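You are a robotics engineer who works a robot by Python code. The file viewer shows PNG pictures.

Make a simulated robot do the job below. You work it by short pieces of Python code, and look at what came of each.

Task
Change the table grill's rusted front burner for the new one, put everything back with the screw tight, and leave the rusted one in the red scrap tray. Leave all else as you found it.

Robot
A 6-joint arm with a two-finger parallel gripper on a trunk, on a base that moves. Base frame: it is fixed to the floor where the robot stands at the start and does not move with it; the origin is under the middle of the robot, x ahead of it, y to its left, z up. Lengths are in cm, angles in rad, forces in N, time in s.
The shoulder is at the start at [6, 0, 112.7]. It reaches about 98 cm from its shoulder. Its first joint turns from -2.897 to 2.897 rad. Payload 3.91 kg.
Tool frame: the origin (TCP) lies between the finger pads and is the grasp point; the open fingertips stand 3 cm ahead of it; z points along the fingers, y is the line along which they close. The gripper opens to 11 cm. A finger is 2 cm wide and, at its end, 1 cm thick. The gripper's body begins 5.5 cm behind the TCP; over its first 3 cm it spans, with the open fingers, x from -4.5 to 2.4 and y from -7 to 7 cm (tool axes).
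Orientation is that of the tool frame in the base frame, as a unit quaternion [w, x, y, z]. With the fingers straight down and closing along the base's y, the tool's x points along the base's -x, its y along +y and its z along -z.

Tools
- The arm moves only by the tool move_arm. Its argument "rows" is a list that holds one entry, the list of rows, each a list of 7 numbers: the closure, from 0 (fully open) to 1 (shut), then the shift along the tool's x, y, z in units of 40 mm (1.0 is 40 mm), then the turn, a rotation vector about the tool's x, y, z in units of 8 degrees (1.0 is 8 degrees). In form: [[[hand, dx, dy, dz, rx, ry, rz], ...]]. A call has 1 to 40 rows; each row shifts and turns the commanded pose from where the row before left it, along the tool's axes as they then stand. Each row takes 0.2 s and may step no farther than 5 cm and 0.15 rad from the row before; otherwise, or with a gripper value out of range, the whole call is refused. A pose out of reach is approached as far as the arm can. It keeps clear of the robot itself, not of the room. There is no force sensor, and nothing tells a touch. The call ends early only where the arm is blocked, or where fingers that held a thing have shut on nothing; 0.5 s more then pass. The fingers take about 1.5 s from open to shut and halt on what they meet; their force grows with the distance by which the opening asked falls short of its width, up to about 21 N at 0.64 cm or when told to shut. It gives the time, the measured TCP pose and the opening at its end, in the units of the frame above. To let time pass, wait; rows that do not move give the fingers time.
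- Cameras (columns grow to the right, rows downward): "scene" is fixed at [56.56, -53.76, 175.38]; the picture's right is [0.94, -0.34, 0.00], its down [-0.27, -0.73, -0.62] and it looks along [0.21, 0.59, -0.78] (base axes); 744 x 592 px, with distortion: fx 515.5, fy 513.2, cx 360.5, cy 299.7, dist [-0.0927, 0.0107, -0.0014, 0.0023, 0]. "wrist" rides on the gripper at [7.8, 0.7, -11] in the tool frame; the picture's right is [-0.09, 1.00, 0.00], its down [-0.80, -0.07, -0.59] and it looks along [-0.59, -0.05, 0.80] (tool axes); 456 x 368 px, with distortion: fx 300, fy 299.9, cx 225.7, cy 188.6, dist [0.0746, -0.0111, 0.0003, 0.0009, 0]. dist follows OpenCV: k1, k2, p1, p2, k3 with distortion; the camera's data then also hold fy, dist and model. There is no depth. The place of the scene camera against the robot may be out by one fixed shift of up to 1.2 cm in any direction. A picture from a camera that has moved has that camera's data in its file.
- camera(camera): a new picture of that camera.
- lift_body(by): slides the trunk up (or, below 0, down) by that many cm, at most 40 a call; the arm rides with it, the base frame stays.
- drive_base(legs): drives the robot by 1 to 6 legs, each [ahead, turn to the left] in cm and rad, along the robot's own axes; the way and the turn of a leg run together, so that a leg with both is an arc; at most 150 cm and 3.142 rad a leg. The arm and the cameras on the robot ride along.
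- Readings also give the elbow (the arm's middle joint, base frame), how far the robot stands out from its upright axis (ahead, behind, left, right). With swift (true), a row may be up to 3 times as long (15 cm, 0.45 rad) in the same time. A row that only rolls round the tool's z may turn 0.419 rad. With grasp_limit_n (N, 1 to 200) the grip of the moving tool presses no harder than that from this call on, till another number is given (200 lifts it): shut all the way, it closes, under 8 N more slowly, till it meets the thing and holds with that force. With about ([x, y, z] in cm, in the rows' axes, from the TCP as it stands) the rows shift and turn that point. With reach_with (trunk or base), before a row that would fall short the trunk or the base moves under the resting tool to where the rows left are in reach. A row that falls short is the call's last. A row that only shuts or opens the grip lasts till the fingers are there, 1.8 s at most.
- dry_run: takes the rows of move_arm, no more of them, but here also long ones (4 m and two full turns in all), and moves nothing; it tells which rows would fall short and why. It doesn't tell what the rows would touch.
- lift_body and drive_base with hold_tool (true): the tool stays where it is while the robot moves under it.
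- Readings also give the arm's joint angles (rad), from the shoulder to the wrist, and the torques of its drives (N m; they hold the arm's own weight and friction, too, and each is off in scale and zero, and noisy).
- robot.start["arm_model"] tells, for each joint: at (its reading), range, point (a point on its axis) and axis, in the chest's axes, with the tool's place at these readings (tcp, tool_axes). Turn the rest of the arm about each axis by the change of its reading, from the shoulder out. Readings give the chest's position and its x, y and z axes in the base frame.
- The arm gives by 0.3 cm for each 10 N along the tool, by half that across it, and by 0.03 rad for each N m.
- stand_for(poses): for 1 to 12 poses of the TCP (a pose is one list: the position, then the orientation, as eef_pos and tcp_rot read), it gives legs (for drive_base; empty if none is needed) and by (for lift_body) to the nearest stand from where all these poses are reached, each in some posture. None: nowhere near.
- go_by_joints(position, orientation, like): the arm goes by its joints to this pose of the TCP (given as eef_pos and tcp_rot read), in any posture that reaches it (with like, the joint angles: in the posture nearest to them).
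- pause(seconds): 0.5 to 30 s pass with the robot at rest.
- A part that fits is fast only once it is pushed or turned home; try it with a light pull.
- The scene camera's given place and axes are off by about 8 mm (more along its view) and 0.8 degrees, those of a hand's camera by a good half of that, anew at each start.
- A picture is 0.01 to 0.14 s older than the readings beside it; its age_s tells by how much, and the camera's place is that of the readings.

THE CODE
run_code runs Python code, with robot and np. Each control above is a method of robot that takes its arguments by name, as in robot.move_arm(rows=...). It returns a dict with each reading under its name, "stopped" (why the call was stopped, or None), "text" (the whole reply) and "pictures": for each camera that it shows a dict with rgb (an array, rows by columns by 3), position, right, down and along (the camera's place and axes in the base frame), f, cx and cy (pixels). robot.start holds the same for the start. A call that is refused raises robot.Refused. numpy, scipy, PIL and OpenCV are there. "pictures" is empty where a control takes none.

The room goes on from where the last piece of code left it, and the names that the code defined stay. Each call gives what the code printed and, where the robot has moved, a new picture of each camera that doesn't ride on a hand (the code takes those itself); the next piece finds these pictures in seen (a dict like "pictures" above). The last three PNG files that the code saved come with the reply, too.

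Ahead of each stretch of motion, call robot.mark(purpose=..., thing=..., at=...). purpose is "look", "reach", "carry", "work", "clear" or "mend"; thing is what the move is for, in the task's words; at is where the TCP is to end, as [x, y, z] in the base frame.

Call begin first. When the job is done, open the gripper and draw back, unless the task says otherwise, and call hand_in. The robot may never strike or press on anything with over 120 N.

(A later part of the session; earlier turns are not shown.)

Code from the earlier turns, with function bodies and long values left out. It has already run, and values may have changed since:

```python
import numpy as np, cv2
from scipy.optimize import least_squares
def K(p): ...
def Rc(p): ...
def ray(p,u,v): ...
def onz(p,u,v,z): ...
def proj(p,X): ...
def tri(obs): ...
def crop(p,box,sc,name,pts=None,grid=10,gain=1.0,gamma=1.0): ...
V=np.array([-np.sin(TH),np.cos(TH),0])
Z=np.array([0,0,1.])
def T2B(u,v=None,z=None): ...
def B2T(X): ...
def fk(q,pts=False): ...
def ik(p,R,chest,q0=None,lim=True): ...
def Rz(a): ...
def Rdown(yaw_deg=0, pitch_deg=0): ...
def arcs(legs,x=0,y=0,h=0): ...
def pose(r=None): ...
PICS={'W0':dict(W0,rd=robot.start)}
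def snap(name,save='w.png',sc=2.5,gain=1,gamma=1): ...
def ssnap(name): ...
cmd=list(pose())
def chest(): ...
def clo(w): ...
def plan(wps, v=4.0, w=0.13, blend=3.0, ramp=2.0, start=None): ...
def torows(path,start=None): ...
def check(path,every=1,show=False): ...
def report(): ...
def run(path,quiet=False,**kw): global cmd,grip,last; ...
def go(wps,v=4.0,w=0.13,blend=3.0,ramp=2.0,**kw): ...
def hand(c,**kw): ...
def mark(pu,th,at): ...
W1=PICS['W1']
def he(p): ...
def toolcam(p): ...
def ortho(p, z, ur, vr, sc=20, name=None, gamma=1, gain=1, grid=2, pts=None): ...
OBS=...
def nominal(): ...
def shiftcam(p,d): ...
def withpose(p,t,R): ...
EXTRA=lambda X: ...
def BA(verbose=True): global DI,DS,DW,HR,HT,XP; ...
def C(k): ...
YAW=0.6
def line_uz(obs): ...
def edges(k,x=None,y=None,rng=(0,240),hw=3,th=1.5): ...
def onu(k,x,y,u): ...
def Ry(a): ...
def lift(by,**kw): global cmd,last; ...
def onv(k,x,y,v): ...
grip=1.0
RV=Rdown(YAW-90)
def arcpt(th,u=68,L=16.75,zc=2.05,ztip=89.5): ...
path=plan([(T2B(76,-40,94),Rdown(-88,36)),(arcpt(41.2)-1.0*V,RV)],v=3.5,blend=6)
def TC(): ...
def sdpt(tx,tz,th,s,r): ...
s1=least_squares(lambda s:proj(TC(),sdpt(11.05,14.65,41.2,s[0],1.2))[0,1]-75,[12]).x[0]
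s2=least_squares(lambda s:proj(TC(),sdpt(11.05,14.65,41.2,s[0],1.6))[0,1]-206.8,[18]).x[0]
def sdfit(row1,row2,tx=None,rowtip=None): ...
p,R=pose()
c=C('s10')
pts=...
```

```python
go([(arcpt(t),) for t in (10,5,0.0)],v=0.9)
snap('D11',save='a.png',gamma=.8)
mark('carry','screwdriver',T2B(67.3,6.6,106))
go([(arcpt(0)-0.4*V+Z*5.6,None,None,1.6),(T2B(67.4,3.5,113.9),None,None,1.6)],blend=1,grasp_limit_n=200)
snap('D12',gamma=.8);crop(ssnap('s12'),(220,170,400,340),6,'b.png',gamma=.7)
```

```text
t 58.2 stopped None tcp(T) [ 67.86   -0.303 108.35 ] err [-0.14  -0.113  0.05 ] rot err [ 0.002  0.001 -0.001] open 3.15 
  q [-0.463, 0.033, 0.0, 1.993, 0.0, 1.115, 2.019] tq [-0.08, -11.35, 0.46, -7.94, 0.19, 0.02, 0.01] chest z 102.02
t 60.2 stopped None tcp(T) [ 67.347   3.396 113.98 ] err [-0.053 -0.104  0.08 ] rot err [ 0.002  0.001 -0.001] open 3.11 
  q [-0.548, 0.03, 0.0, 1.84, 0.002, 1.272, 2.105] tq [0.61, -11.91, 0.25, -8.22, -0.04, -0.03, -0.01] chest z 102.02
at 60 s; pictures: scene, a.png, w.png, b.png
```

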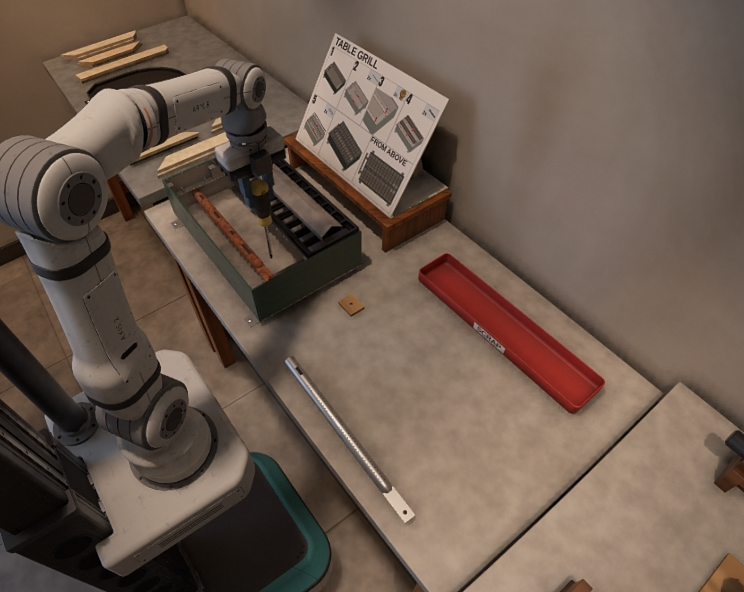

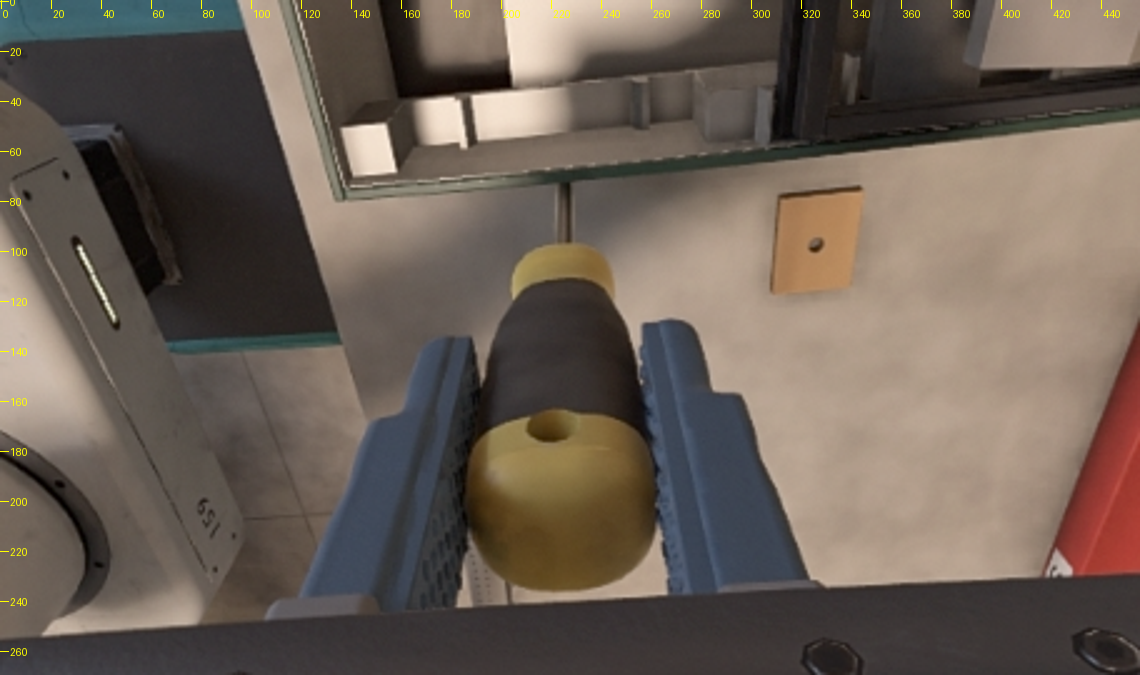

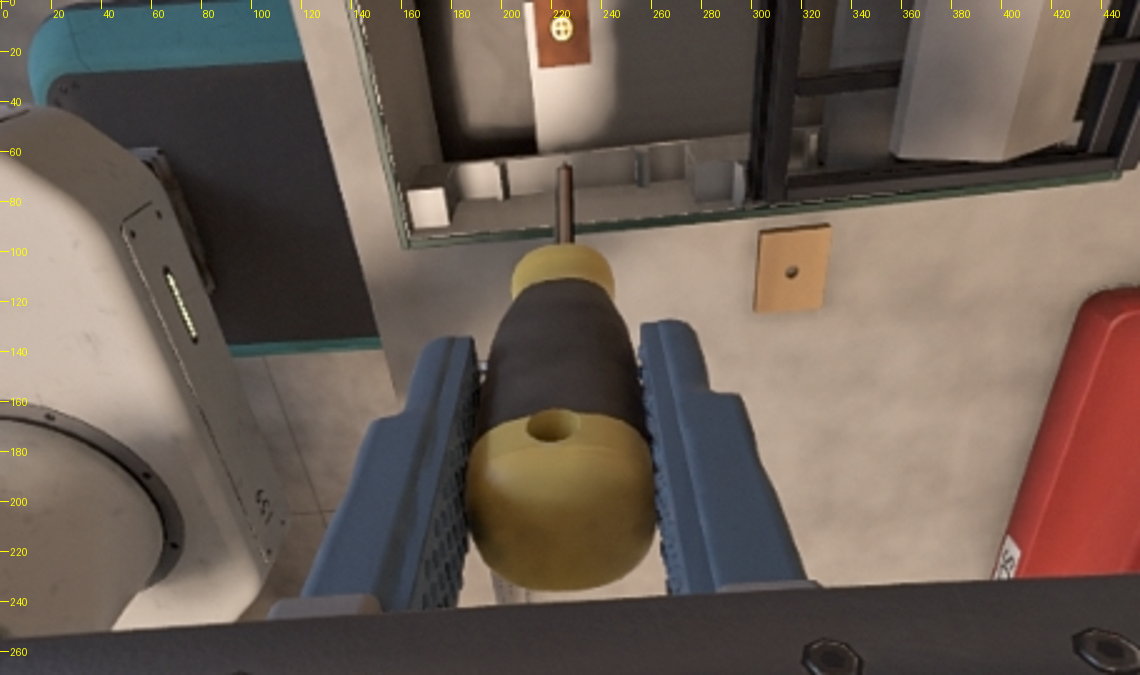

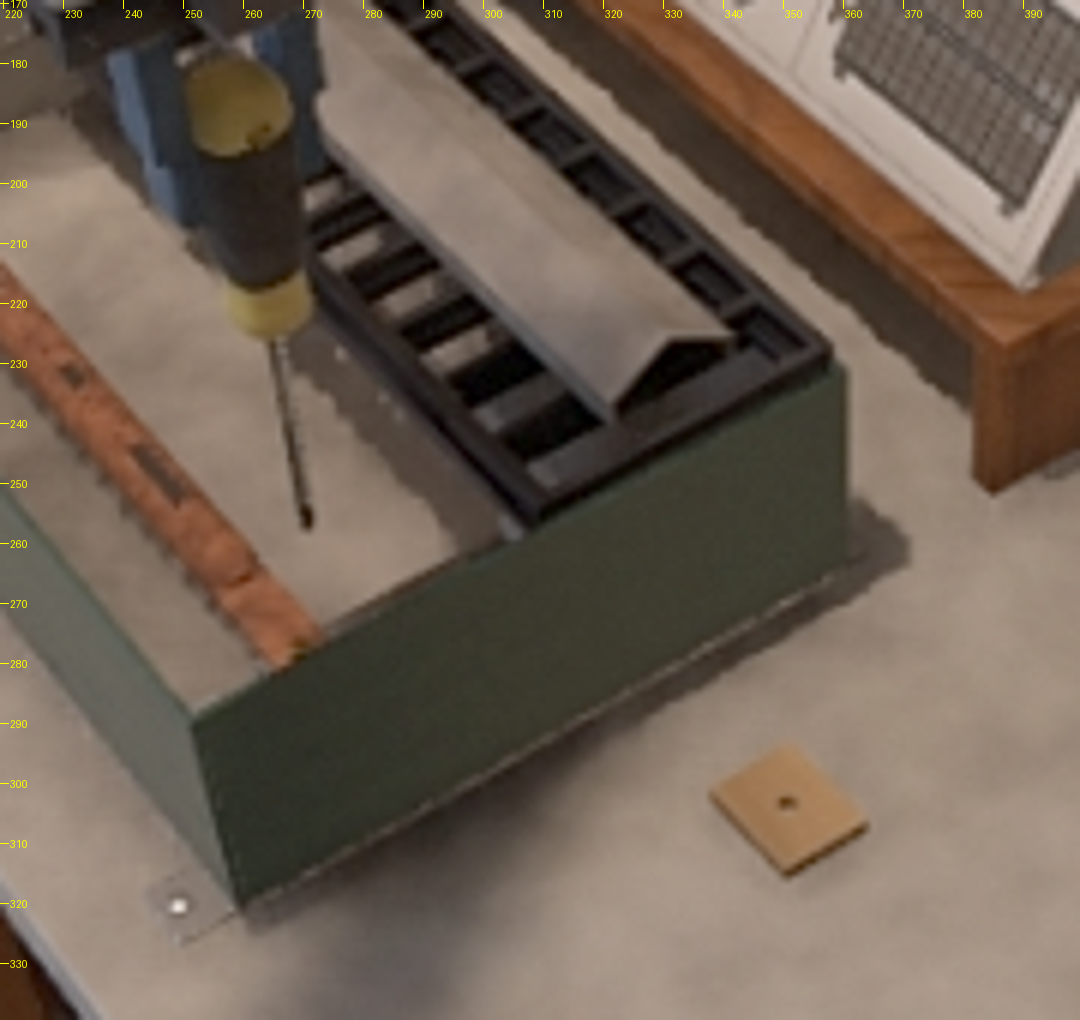

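```python
crop(PICS['D12'],(205,0,245,115),11,'a.png',gamma=.8,grid=5)
for k in ('D9','D10','D11','D12'): pass
OBS['blkH'].update({'D10':(331.0,63.9),'D11':(325.9,97.0),'D12':(316.2,108.0)})
OBS['screw']['D12']=(224.2,10.5);OBS['slot']['D9']=(157.0,107.4)
OBS['rimFR'].update({'D10':(113.8,24.6),'D11':(133.8,79.6),'D12':(160.2,99.3)})
BA()
x=sdfit(110.6,169.6,rowtip=67)
def tooltip(px,z):
    o,d=ray(TC(),*px);return o+d*(z-o[2])/d[2]
print(tooltip((225.4,67),18.7))
p,R=pose();X,e=tri([(C('D12'),225.4,67),(C('s12'),270.8,258.3)]);print(R.T@(X-p),e)
```

```text
B1 {} [ 0.015 -0.003 -0.003  0.     0.001  0.   ]
B2 {} [ 0.003 -0.017  0.004  0.001 -0.    -0.001]
D0 {} [-0.021 -0.009 -0.003  0.001 -0.001  0.001]
D1 {} [ 0.002 -0.007 -0.003  0.     0.     0.   ]
D10 {} [ 0.005  0.009  0.006 -0.     0.     0.   ]
D11 {} [ 0.002  0.046  0.017 -0.002 -0.     0.   ]
D12 {} [-0.01  -0.026 -0.008  0.001 -0.    -0.   ]
D9 {} [ 0.011 -0.007  0.001  0.     0.     0.   ]
G1 {} [ 0.014 -0.001  0.008  0.     0.001  0.001]
W0 {} [-0.042 -0.003 -0.02  -0.001 -0.001  0.   ]
W1 {} [-0.004 -0.002 -0.006 -0.001 -0.    -0.002]
S {} None
fingers [ 0.013  0.19  -0.015  0.873 -0.159 -0.324  0.164  1.085] 0.18647073397467842
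DW [ 0.177 -0.009  0.439 -0.001 -0.002 -0.004] [0.048 0.08  0.137 0.002 0.002 0.002] 
DS [-0.142  0.473  0.057  0.001 -0.009 -0.005] [0.507 0.471 0.334 0.004 0.004 0.002] cost 13.824002485643373
rivet [58.78  2.83 80.48] [0.07 0.08 0.14]
slot [ 60.14 -16.37  82.65] [0.07 0.07 0.1 ]
blkFL [77.98 -5.07 80.96] [0.08 0.1  0.13]
blkFR [78.05 -9.95 80.86] [0.08 0.1  0.13]
blkBR [82.06 -9.93 80.9 ] [0.08 0.08 0.11]
blkBL [81.99 -4.93 80.86] [0.08 0.12 0.14]
blkH [80.   -7.44 80.93] [0.07 0.07 0.11]
sdtip [ 77.25 -32.59  80.69] [0.09 0.12 0.14]
sdblk [ 77.22 -34.12  81.03] [0.07 0.09 0.1 ]
lab1 [ 97.81 -29.35  83.11] [0.11 0.12 0.13]
lab2 [ 97.73 -29.39  81.12] [0.11 0.12 0.14]
lab3 [ 98.08 -38.46  83.13] [0.12 0.12 0.14]
lab4 [ 98.07 -38.45  81.04] [0.12 0.12 0.15]
shelf [97.05  1.14 80.38] [0.27 0.35 0.44]
divR [74.38  2.12 92.71] [0.06 0.07 0.13]
divL [73.9  45.01 92.7 ] [0.21 0.44 0.49]
j1 [72.98  4.78 92.8 ] [0.13 0.1  0.18]
f11 [60.92 42.19 92.57] [0.11 0.35 0.54]
f2 [61.3   8.34 92.66] [0.09 0.1  0.2 ]
screw [67.33  6.62 85.98] [0.06 0.08 0.21]
tabF [66.14  5.07 85.5 ] [0.06 0.09 0.23]
tabB [68.55  5.1  85.48] [0.06 0.09 0.23]
pegF [61.91  1.88 91.54] [0.06 0.12 0.21]
pegF2 [60.39  1.94 91.69] [0.07 0.12 0.2 ]
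pegB [72.61  2.07 91.58] [0.07 0.09 0.18]
gdF [63.99  1.96 88.88] [0.06 0.12 0.22]
gdF2 [63.95  0.28 88.81] [0.06 0.14 0.24]
gdB [70.77  2.05 88.92] [0.07 0.1  0.22]
gdB2 [70.79  0.48 88.97] [0.07 0.1  0.19]
rimFR [60.09  0.01 93.19] [0.06 0.08 0.16]
tip x,z,angle [ 0.165 17.747 -0.036] axis x at z=3,0,-1.5 [np.float64(0.17), np.float64(0.18), np.float64(0.18)]
[-0.086 -0.01  18.7  ]
[-0.115 -0.098 18.553] [0.07, 0.07]
at 60 s; pictures: a.png
```

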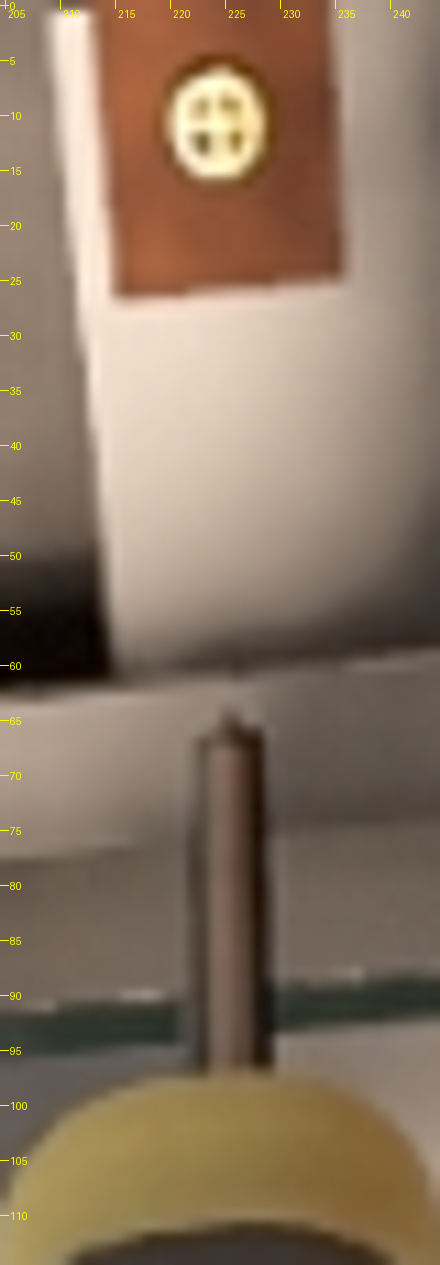

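```python
SCR=B2T(XP['screw']);TIP=np.array([0.02,-0.01,18.6])
mark('reach','screw of the front burner',T2B(SCR+[0,0,18.3]))
go([(T2B(SCR+[0,0,25]),None,None,2),(T2B(SCR+[0,0,19.3]),None,None,1.3)],blend=2)
def zoomtip(k,name='a.png',pts=None,gamma=.8,gain=1): crop(PICS[k],(195,35,255,95),15,name,gamma=gamma,gain=gain,grid=5,pts=pts)
snap('E1',save=None);zoomtip('E1',pts=np.r_[proj(TC(),TIP),proj(C('E1'),T2B(SCR))])
p,R=pose();print(B2T(p+R@TIP),proj(TC(),TIP+[0,0,.7]),proj(C('E1'),T2B(SCR)))
```

```text
t 62.3 stopped None tcp(T) [ 67.054   6.525 105.2  ] err [-0.275 -0.099 -0.084] rot err [ 0.002  0.001 -0.001] open 3.11 
  q [-0.613, 0.133, 0.0, 1.965, 0.002, 1.045, 2.169] tq [0.56, -14.05, 0.43, -7.34, -0.08, 0.01, -0.04] chest z 102.02
[67.021  6.575 86.6  ] [[225.336  64.033]] [[228.23   63.133]]
at 62 s; pictures: scene, a.png
```

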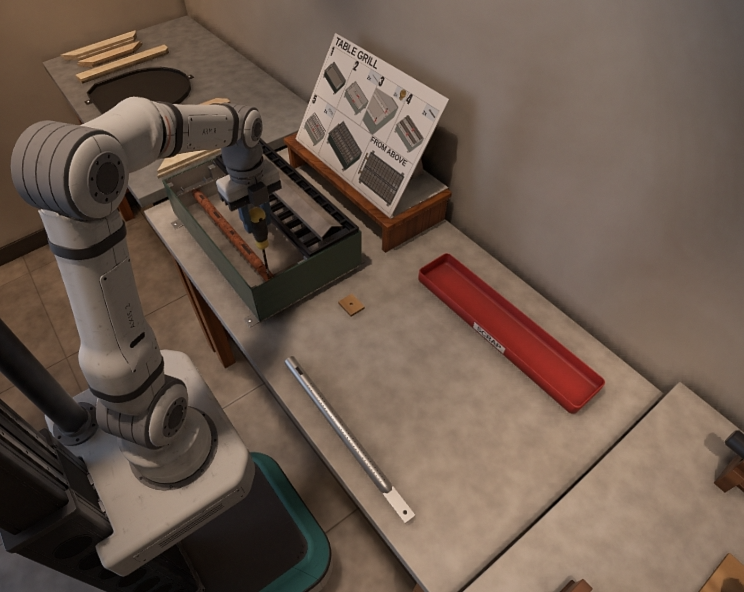

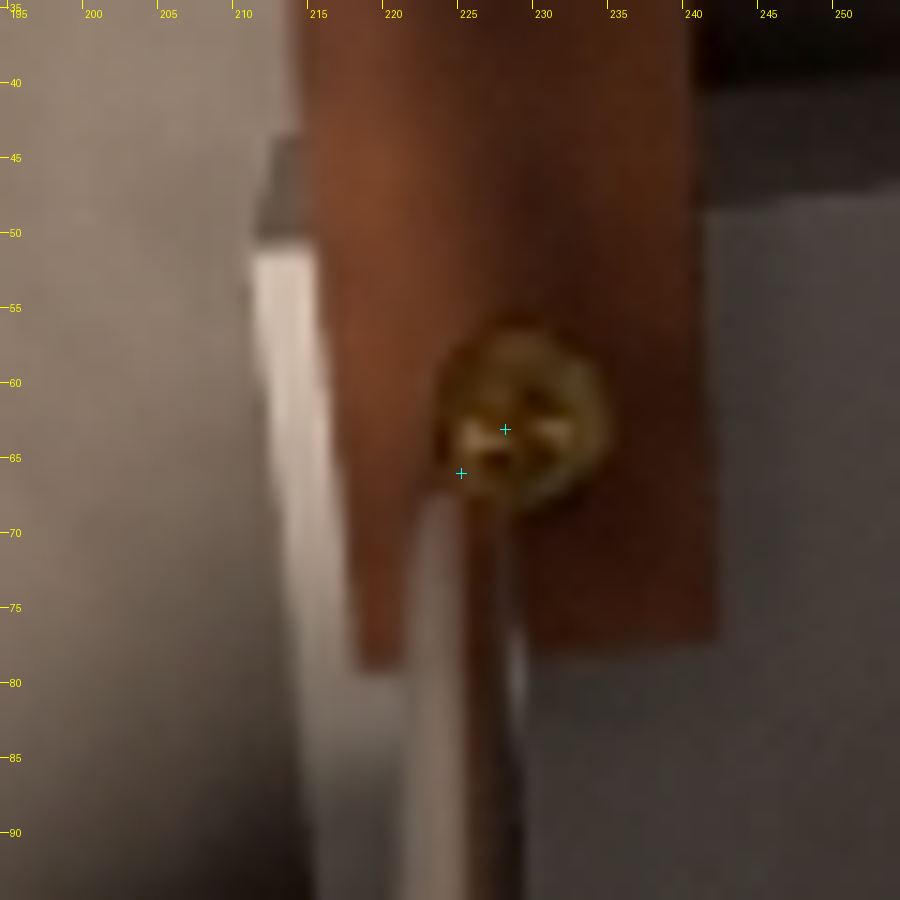

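```python
def off(px,z,tip=None):
    p,R=pose();o,d=ray(TC(),*px);o=p+R@o;d=R@d;X=o+d*(z-o[2])/d[2];e=X-(p+R@(TIP if tip is None else tip));e[2]=0;return e
e=off((229.4,62.4),SCR[2]);print(B2T(e))
go([(cmd[0]+e-0.45*Z,)],v=.5)
snap('E2',save=None);zoomtip('E2',pts=np.r_[proj(TC(),TIP)],gamma=.6,gain=1.3)
```

```text
[0.392 0.135 0.   ]
t 63.2 stopped None tcp(T) [ 67.675   6.771 104.94 ] err [-0.046  0.012  0.106] rot err [ 0.002  0.001 -0.001] open 3.11 
  q [-0.609, 0.148, 0.0, 1.957, 0.002, 1.038, 2.164] tq [0.32, -13.93, 0.3, -7.62, 0.0, 0.02, 0.0] chest z 102.02
at 63 s; pictures: scene, a.png
```

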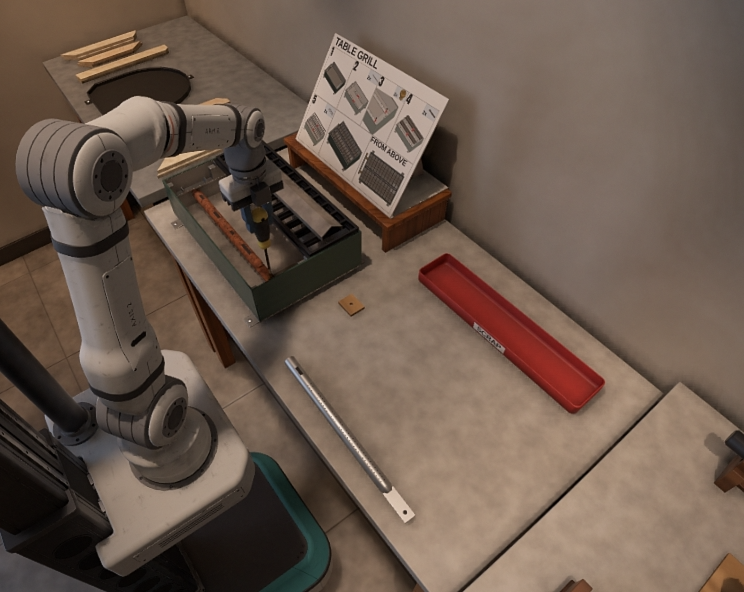

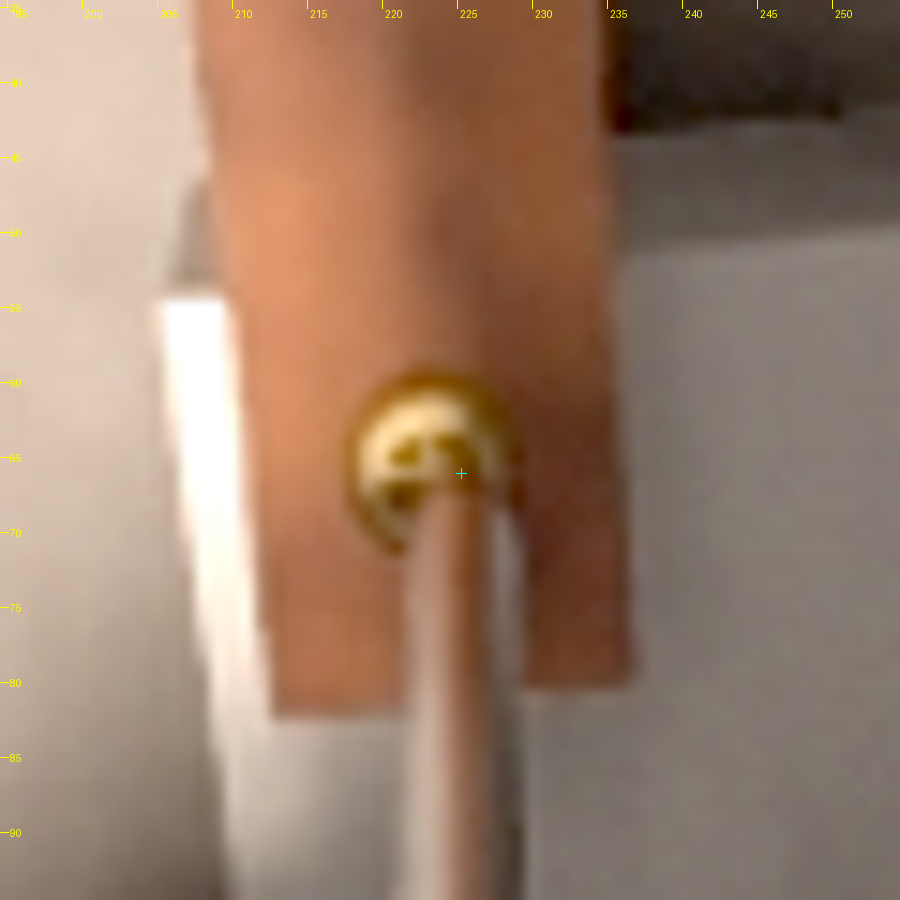

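```python
e=off((223.3,65.6),SCR[2]);print(B2T(e),B2T(cmd[0]))
t=cmd[0]+0.7*e;t[2]=104.15
go([(t,)],v=.3)
snap('E3',save=None);zoomtip('E3',pts=np.r_[proj(TC(),TIP)],gamma=.6,gain=1.3)
```

```text
[-0.192 -0.034  0.   ] [ 67.721   6.76  104.834]
t 64.4 stopped None tcp(T) [ 67.482   6.622 104.86 ] err [-0.105 -0.114  0.71 ] rot err [ 0.003 -0.008 -0.004] open 3.11 
  q [-0.613, 0.145, 0.0, 1.963, -0.003, 1.026, 2.173] tq [-0.17, -7.27, 0.38, -2.34, 0.04, 0.32, 0.06] chest z 101.87
at 64 s; pictures: scene, a.png
```

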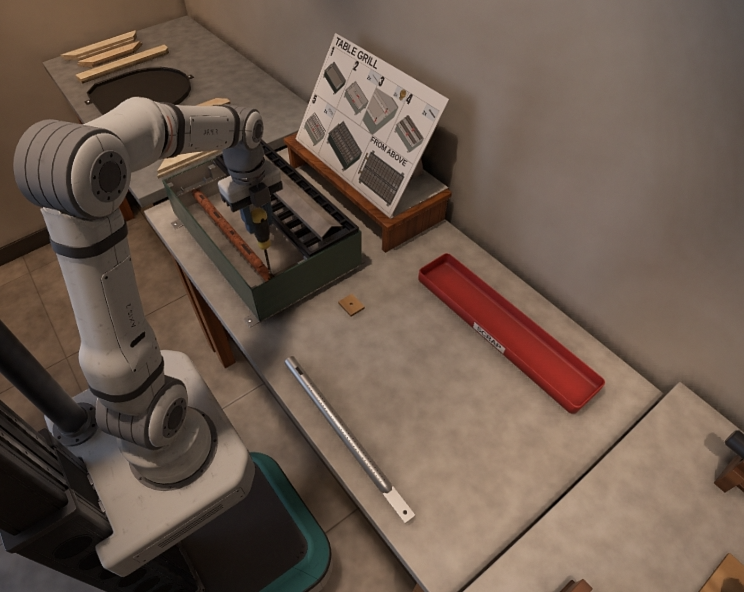

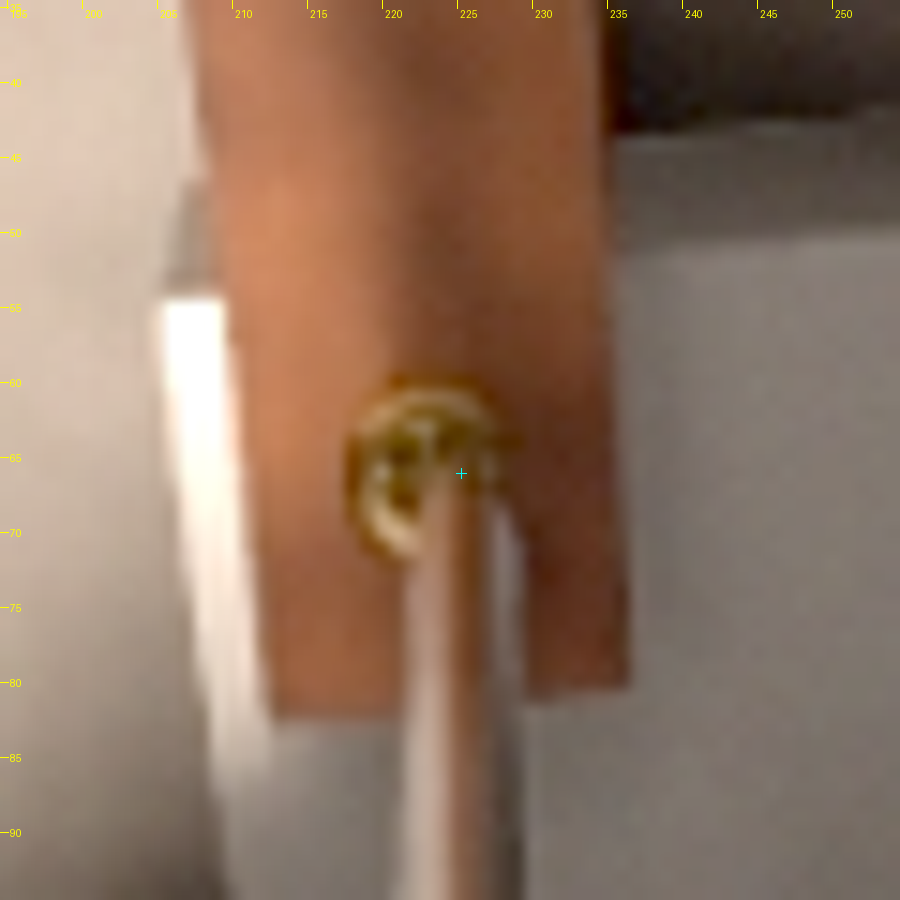

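```python
TIP=np.array([-0.03,-0.01,18.8]);SCR[2]=86.06
go([(T2B(67.53,6.72,105.1),)],v=.5)
snap('E4',save=None);zoomtip('E4',pts=np.r_[proj(TC(),TIP)],gamma=.6,gain=1.3)
```

```text
t 65.7 stopped None tcp(T) [ 67.363   6.544 105.16 ] err [-0.167 -0.176  0.06 ] rot err [-0.002  0.003 -0.001] open 3.11 
  q [-0.613, 0.14, 0.0, 1.96, 0.002, 1.044, 2.168] tq [0.07, -14.4, 0.02, -7.61, -0.07, 0.18, 0.05] chest z 101.92
at 66 s; pictures: scene, a.png
```

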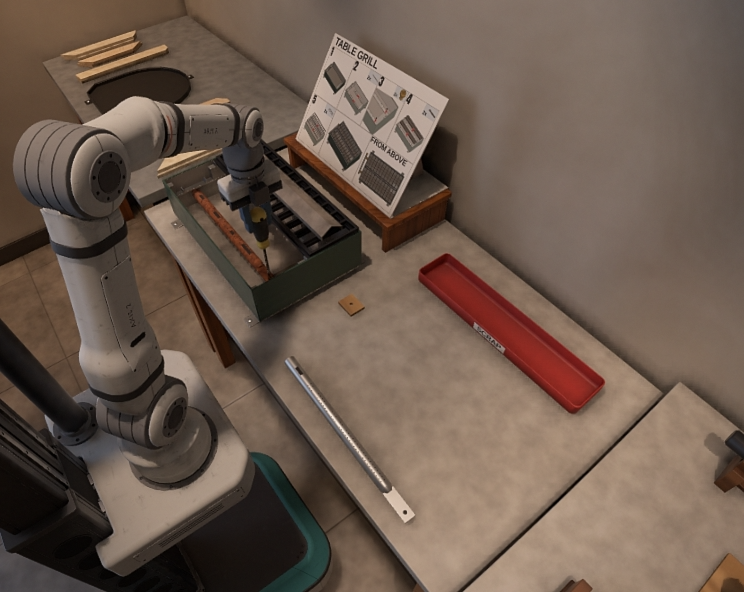

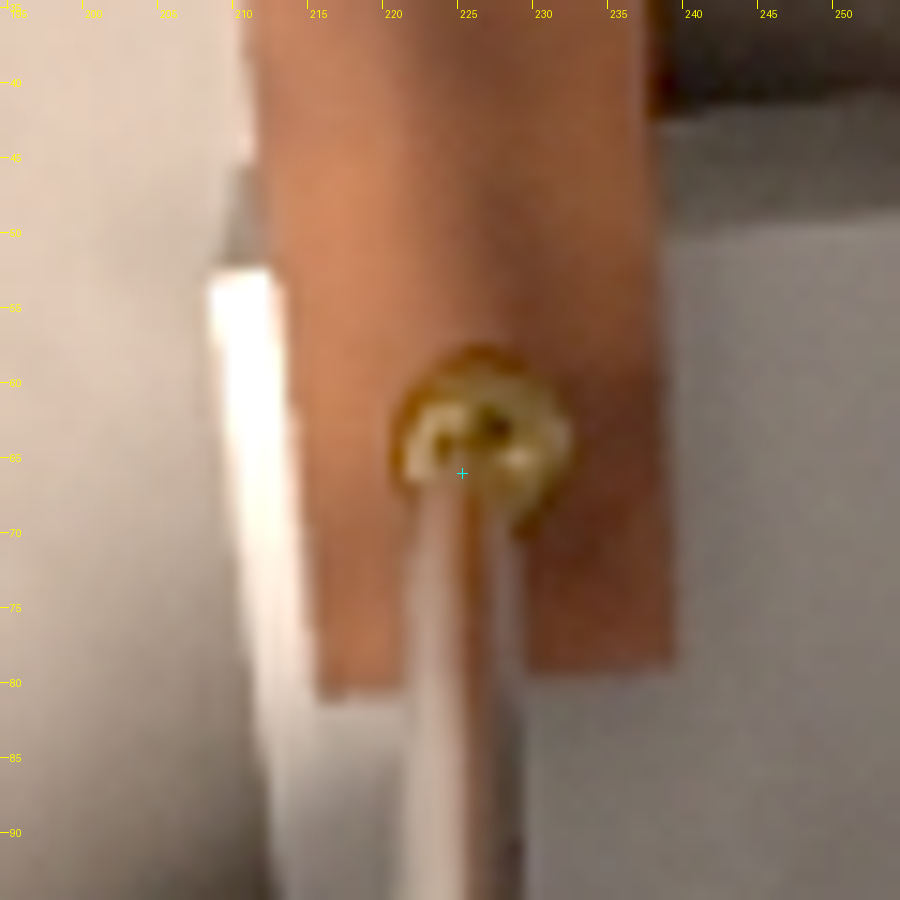

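```python
go([(T2B(67.57,6.76,104.3),)],v=.3)
snap('E5',save=None);zoomtip('E5',pts=np.r_[proj(TC(),TIP)],gamma=.6,gain=1.3)
```

```text
t 66.8 stopped None tcp(T) [ 67.544   6.551 104.55 ] err [-0.026 -0.209  0.25 ] rot err [-0.002  0.003 -0.001] open 3.11 
  q [-0.611, 0.152, 0.0, 1.963, 0.0, 1.03, 2.169] tq [-0.12, -11.82, 0.0, -5.54, -0.12, -0.18, -0.01] chest z 101.93
at 67 s; pictures: scene, a.png
```

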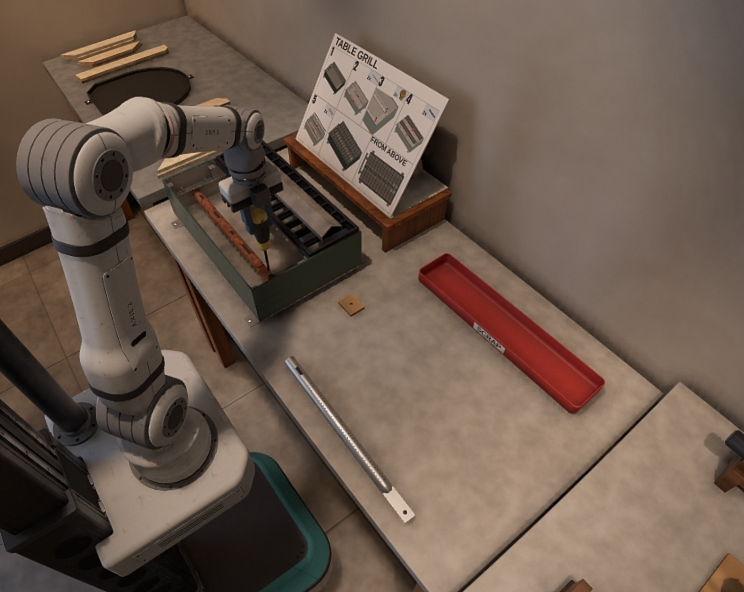

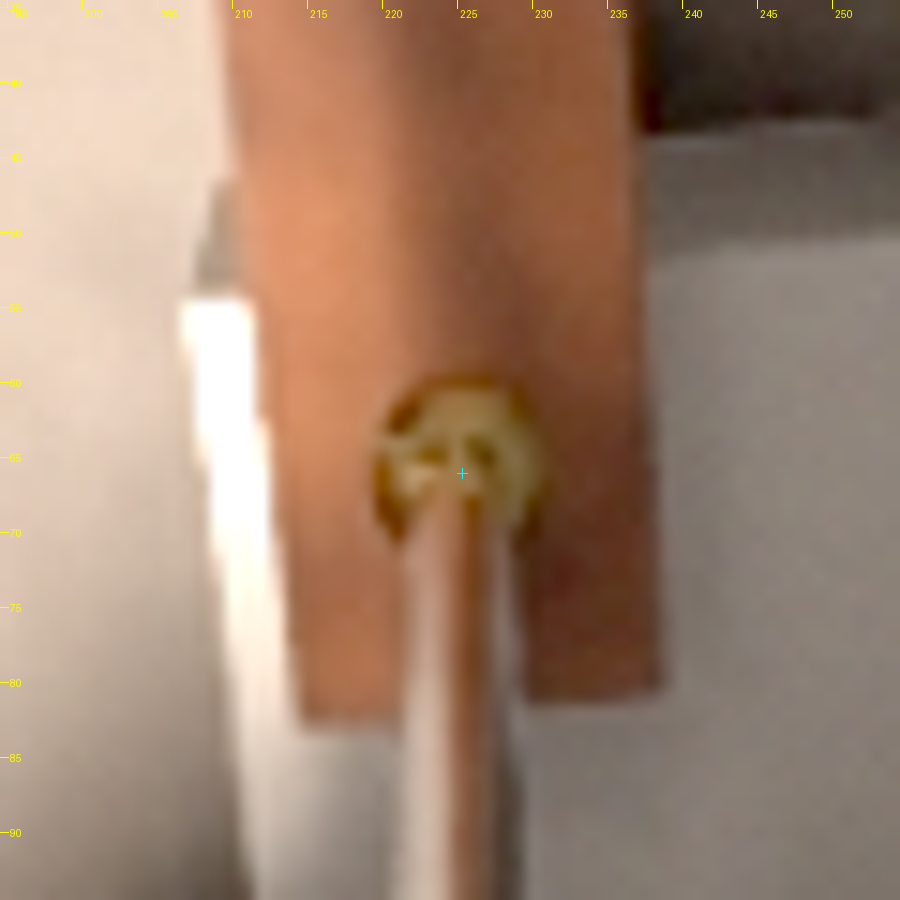

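```python
SP=np.array([67.57,6.76]);yaw=YAW-90
def turn(dy,z=None,rate=8,ramp=2,quiet=False,**kw):
    # roll about the (vertical) tool axis by dy degrees (+ = anticlockwise from above)
    global yaw
    N=max(1,int(np.ceil(abs(dy)/rate)))
    while True:
        k=np.arange(N)+.5;sp=np.minimum(1,np.minimum(k,N-k)/ramp) if ramp else np.ones(N)
        if sp.sum()*rate>=abs(dy)-1e-9:break
        N+=1
    s=np.cumsum(sp)/sp.sum();p0=cmd[0].copy();dz=0 if z is None else z-p0[2]
    ok=run([(p0+Z*dz*a,Rdown(yaw+dy*a),grip) for a in s],quiet=quiet,**kw);yaw+=dy;return ok
_tr=torows
def torows(path,start=None): return [[0.0 if abs(x)<1e-7 else x for x in r] for r in _tr(path,start)]
mark('work','screw of the front burner',T2B(*SP,104.4))
go([(T2B(*SP,104.1),)],v=.3)
turn(15,rate=4,ramp=1)
snap('E6',gamma=.8);zoomtip('E6',pts=np.r_[proj(TC(),TIP)],gamma=.6,gain=1.3)
```

```text
t 67.7 stopped None tcp(T) [ 67.293   6.723 104.44 ] err [-0.277 -0.037  0.34 ] rot err [-0.003 -0.002 -0.001] open 3.11 
  q [-0.614, 0.15, 0.0, 1.967, -0.003, 1.026, 2.175] tq [-0.19, -9.55, 0.18, -3.84, 0.05, -0.15, 0.03] chest z 101.93
t 69.0 stopped None tcp(T) [ 67.309   6.739 104.45 ] err [-0.261 -0.021  0.35 ] rot err [-0.003  0.     0.002] open 3.11 
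  q [-0.614, 0.15, 0.0, 1.965, -0.002, 1.03, 1.909] tq [0.73, -9.2, 0.68, -3.95, -0.02, -0.21, 0.0] chest z 101.92
at 69 s; pictures: scene, w.png, a.png
```

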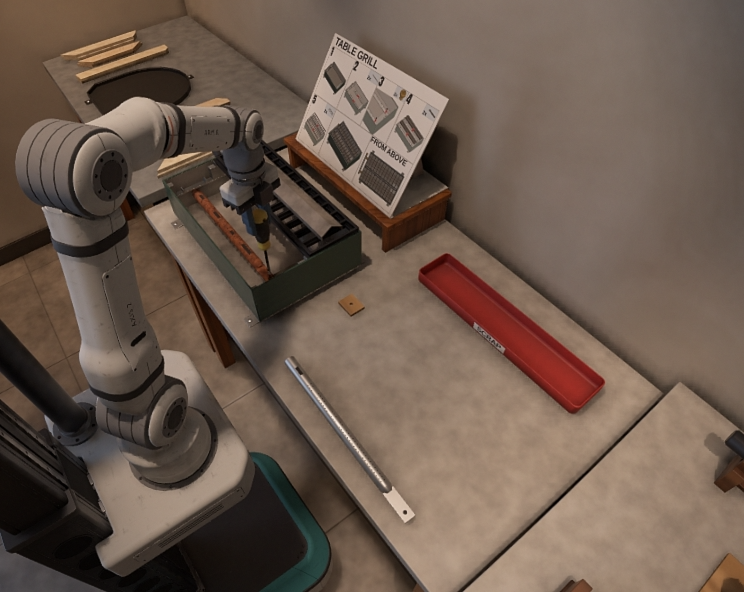

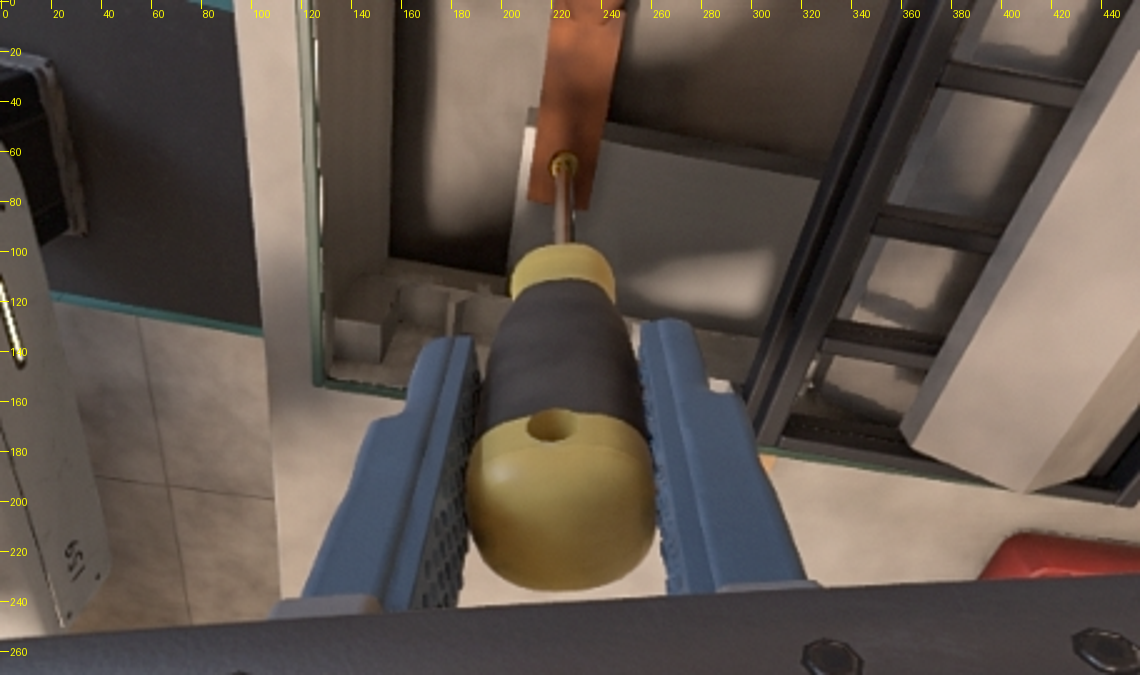

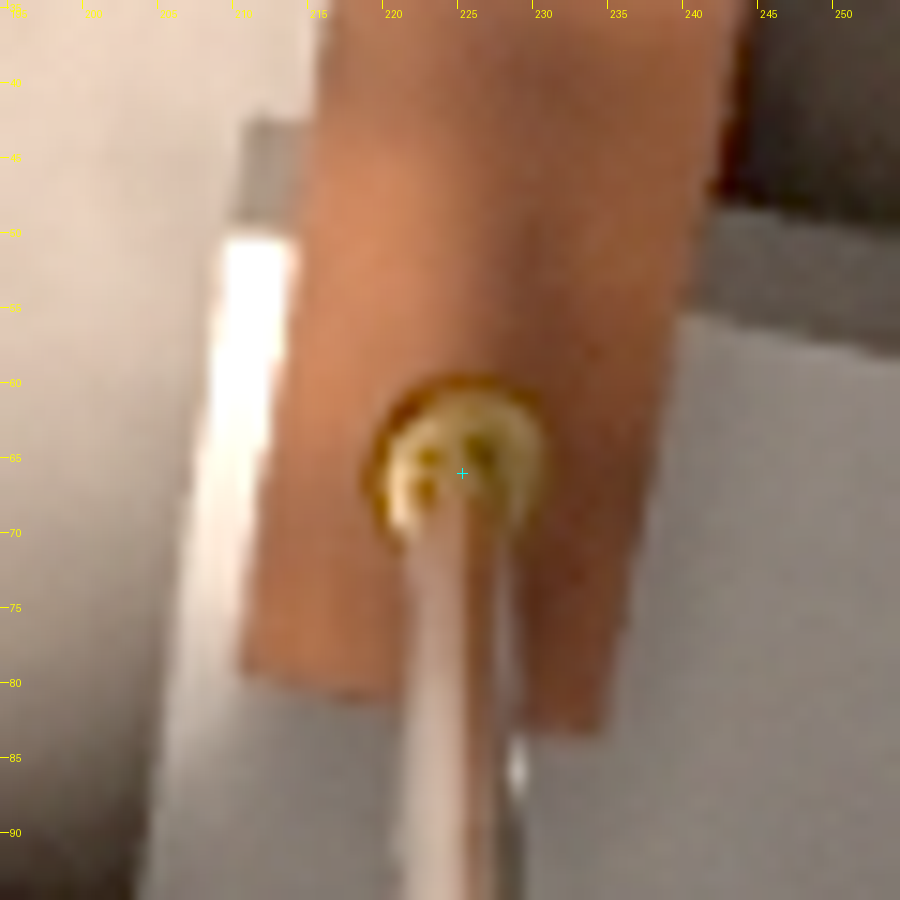

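```python
turn(255,rate=18)
snap('E7',gamma=.8);zoomtip('E7',pts=np.r_[proj(TC(),TIP)],gamma=.6,gain=1.3)
```

```text
t 72.9 stopped None tcp(T) [ 67.301   6.815 104.52 ] err [-0.269  0.055  0.42 ] rot err [-0.01   0.003 -0.001] open 3.11 
  q [-0.616, 0.154, 0.0, 1.96, -0.009, 1.038, -2.534] tq [-0.09, -8.27, 0.55, -3.74, 0.04, -0.76, -0.1] chest z 101.97
at 73 s; pictures: scene, w.png, a.png
```

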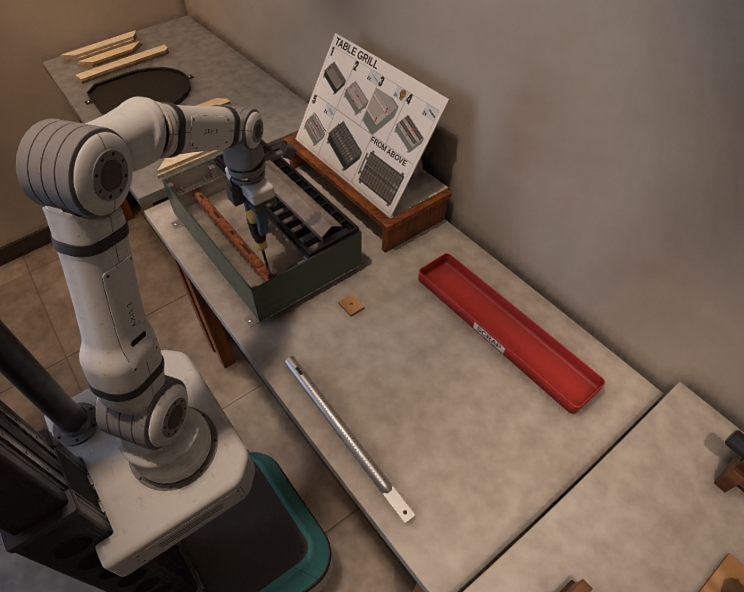

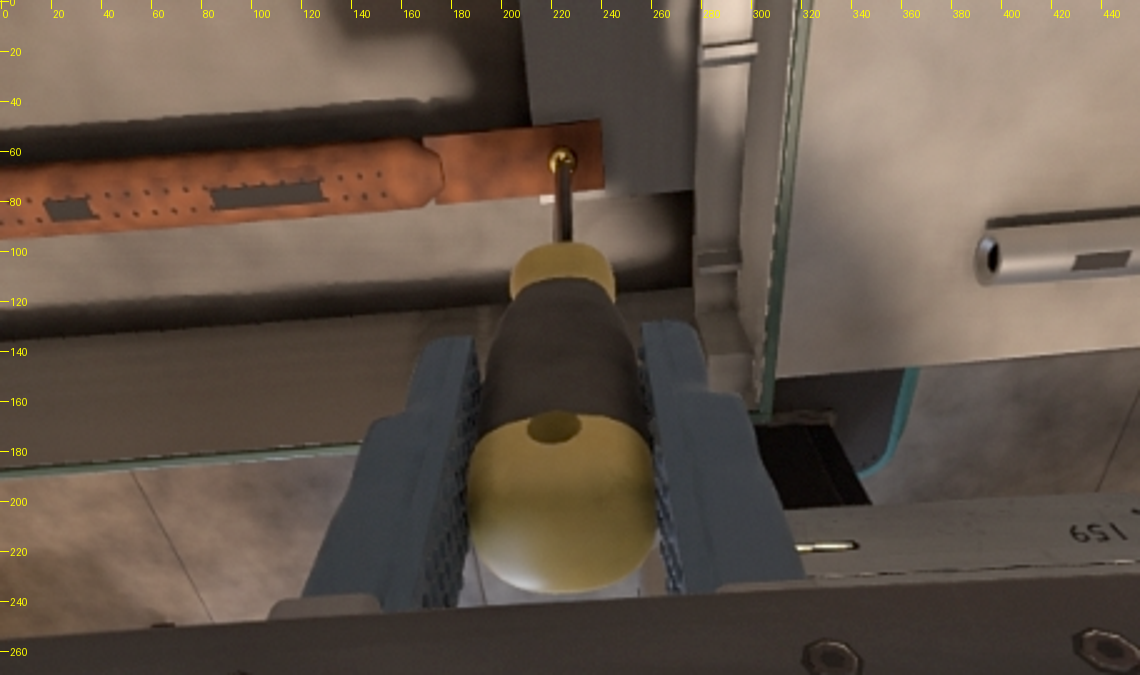

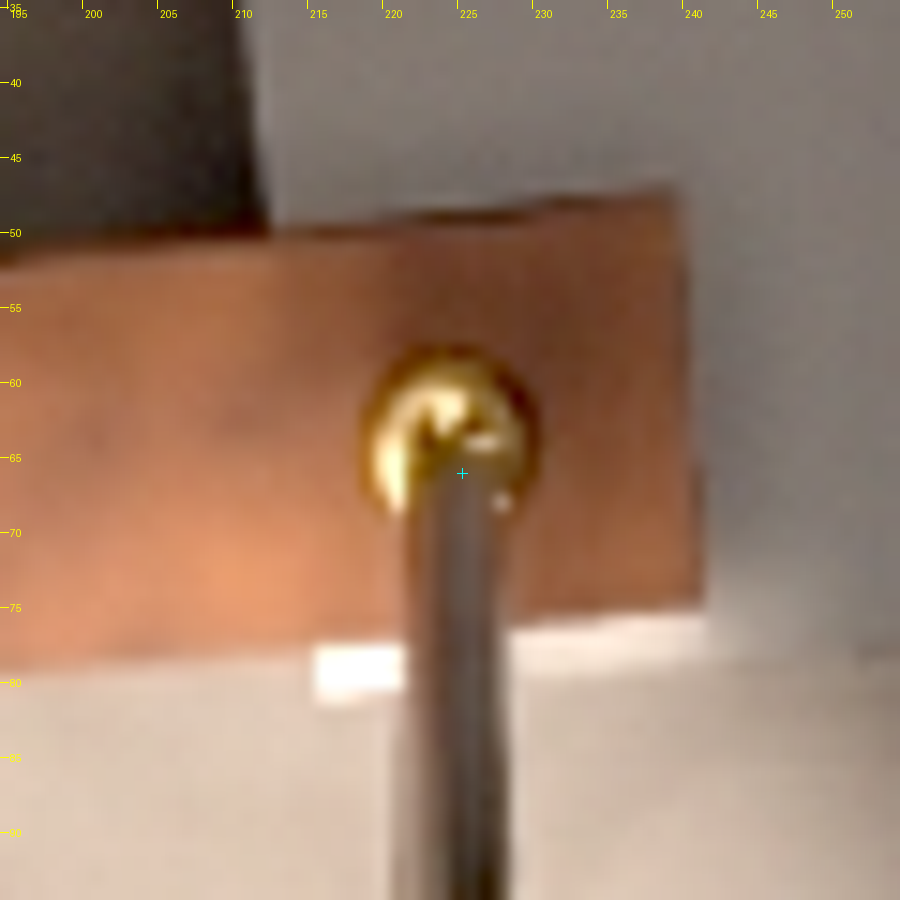

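```python
SP=np.array([67.53,6.68])
go([(T2B(*SP,105.25),)],v=.6,ramp=1,quiet=True)
snap('E8',save=None)
turn(-270,rate=23)
snap('E9',save=None)
zoomtip('E8','a.png',pts=np.r_[proj(TC(),TIP)],gamma=.6,gain=1.3);zoomtip('E9','b.png',pts=np.r_[proj(TC(),TIP)],gamma=.6,gain=1.3)
def feat(k,kind):
    a=PICS[k]['rgb'].astype(np.float32)+8
    if kind=='red': f=(a[...,0]-a[...,1])/(a[...,0]+a[...,1])
    elif kind=='yel': f=(a[...,1]-a[...,2])/(a[...,1]+a[...,2])
    else: f=np.log(a.mean(2))
    return cv2.GaussianBlur(f,(0,0),.7)
def match(k0,k1,box,kind,r=9):
    x0,y0,x1,y1=box;T=feat(k0,kind)[y0:y1,x0:x1];I=feat(k1,kind)[y0-r:y1+r,x0-r:x1+r]
    m=cv2.matchTemplate(I,T,cv2.TM_CCOEFF_NORMED);j,i=np.unravel_index(m.argmax(),m.shape)
    sp=lambda a,b,c:.5*(a-c)/(a-2*b+c)
    if not(0<i<2*r and 0<j<2*r): return np.array([i-r,j-r],float),0.
    return np.array([i-r+sp(*m[j,i-1:i+2]),j-r+sp(*m[j-1:j+2,i])]),float(m.max())
for k in ('E1','E2','E3','E4','E7','E8','E9'): print(k,match('E5',k,(205,72,246,90),'red'),match('E5',k,(200,92,250,122),'yel'))
```

```text
t 77.1 stopped None tcp(T) [ 67.42    6.558 105.25 ] err [-0.11  -0.122  0.   ] rot err [ 0.001 -0.002 -0.003] open 3.11 
  q [-0.611, 0.138, 0.0, 1.958, -0.002, 1.044, 2.171] tq [0.86, -14.24, 0.44, -7.54, -0.02, 0.06, -0.03] chest z 101.96
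E1 (array([ 3.059, -3.735]), 0.8418530225753784) (array([ 0.218, -0.098]), 0.9813405275344849)
E2 (array([-0.847, -0.48 ]), 0.9469757676124573) (array([ 0.104, -0.052]), 0.9908408522605896)
E3 (array([-0.98 , -0.164]), 0.9350062608718872) (array([0.248, 0.018]), 0.9882311224937439)
E4 (array([ 0.76 , -1.726]), 0.9701612591743469) (array([ 0.129, -0.139]), 0.9876756072044373)
E7 (array([ 1.898, -5.487]), 0.6228094100952148) (array([ 0.582, -0.051]), 0.9147856831550598)
E8 (array([ 2.301, -6.819]), 0.6400873064994812) (array([ 0.637, -0.016]), 0.9137088060379028)
E9 (array([-0.295, -2.282]), 0.975806713104248) (array([-0.123, -0.729]), 0.9859607815742493)
at 77 s; pictures: scene, a.png, b.png
```

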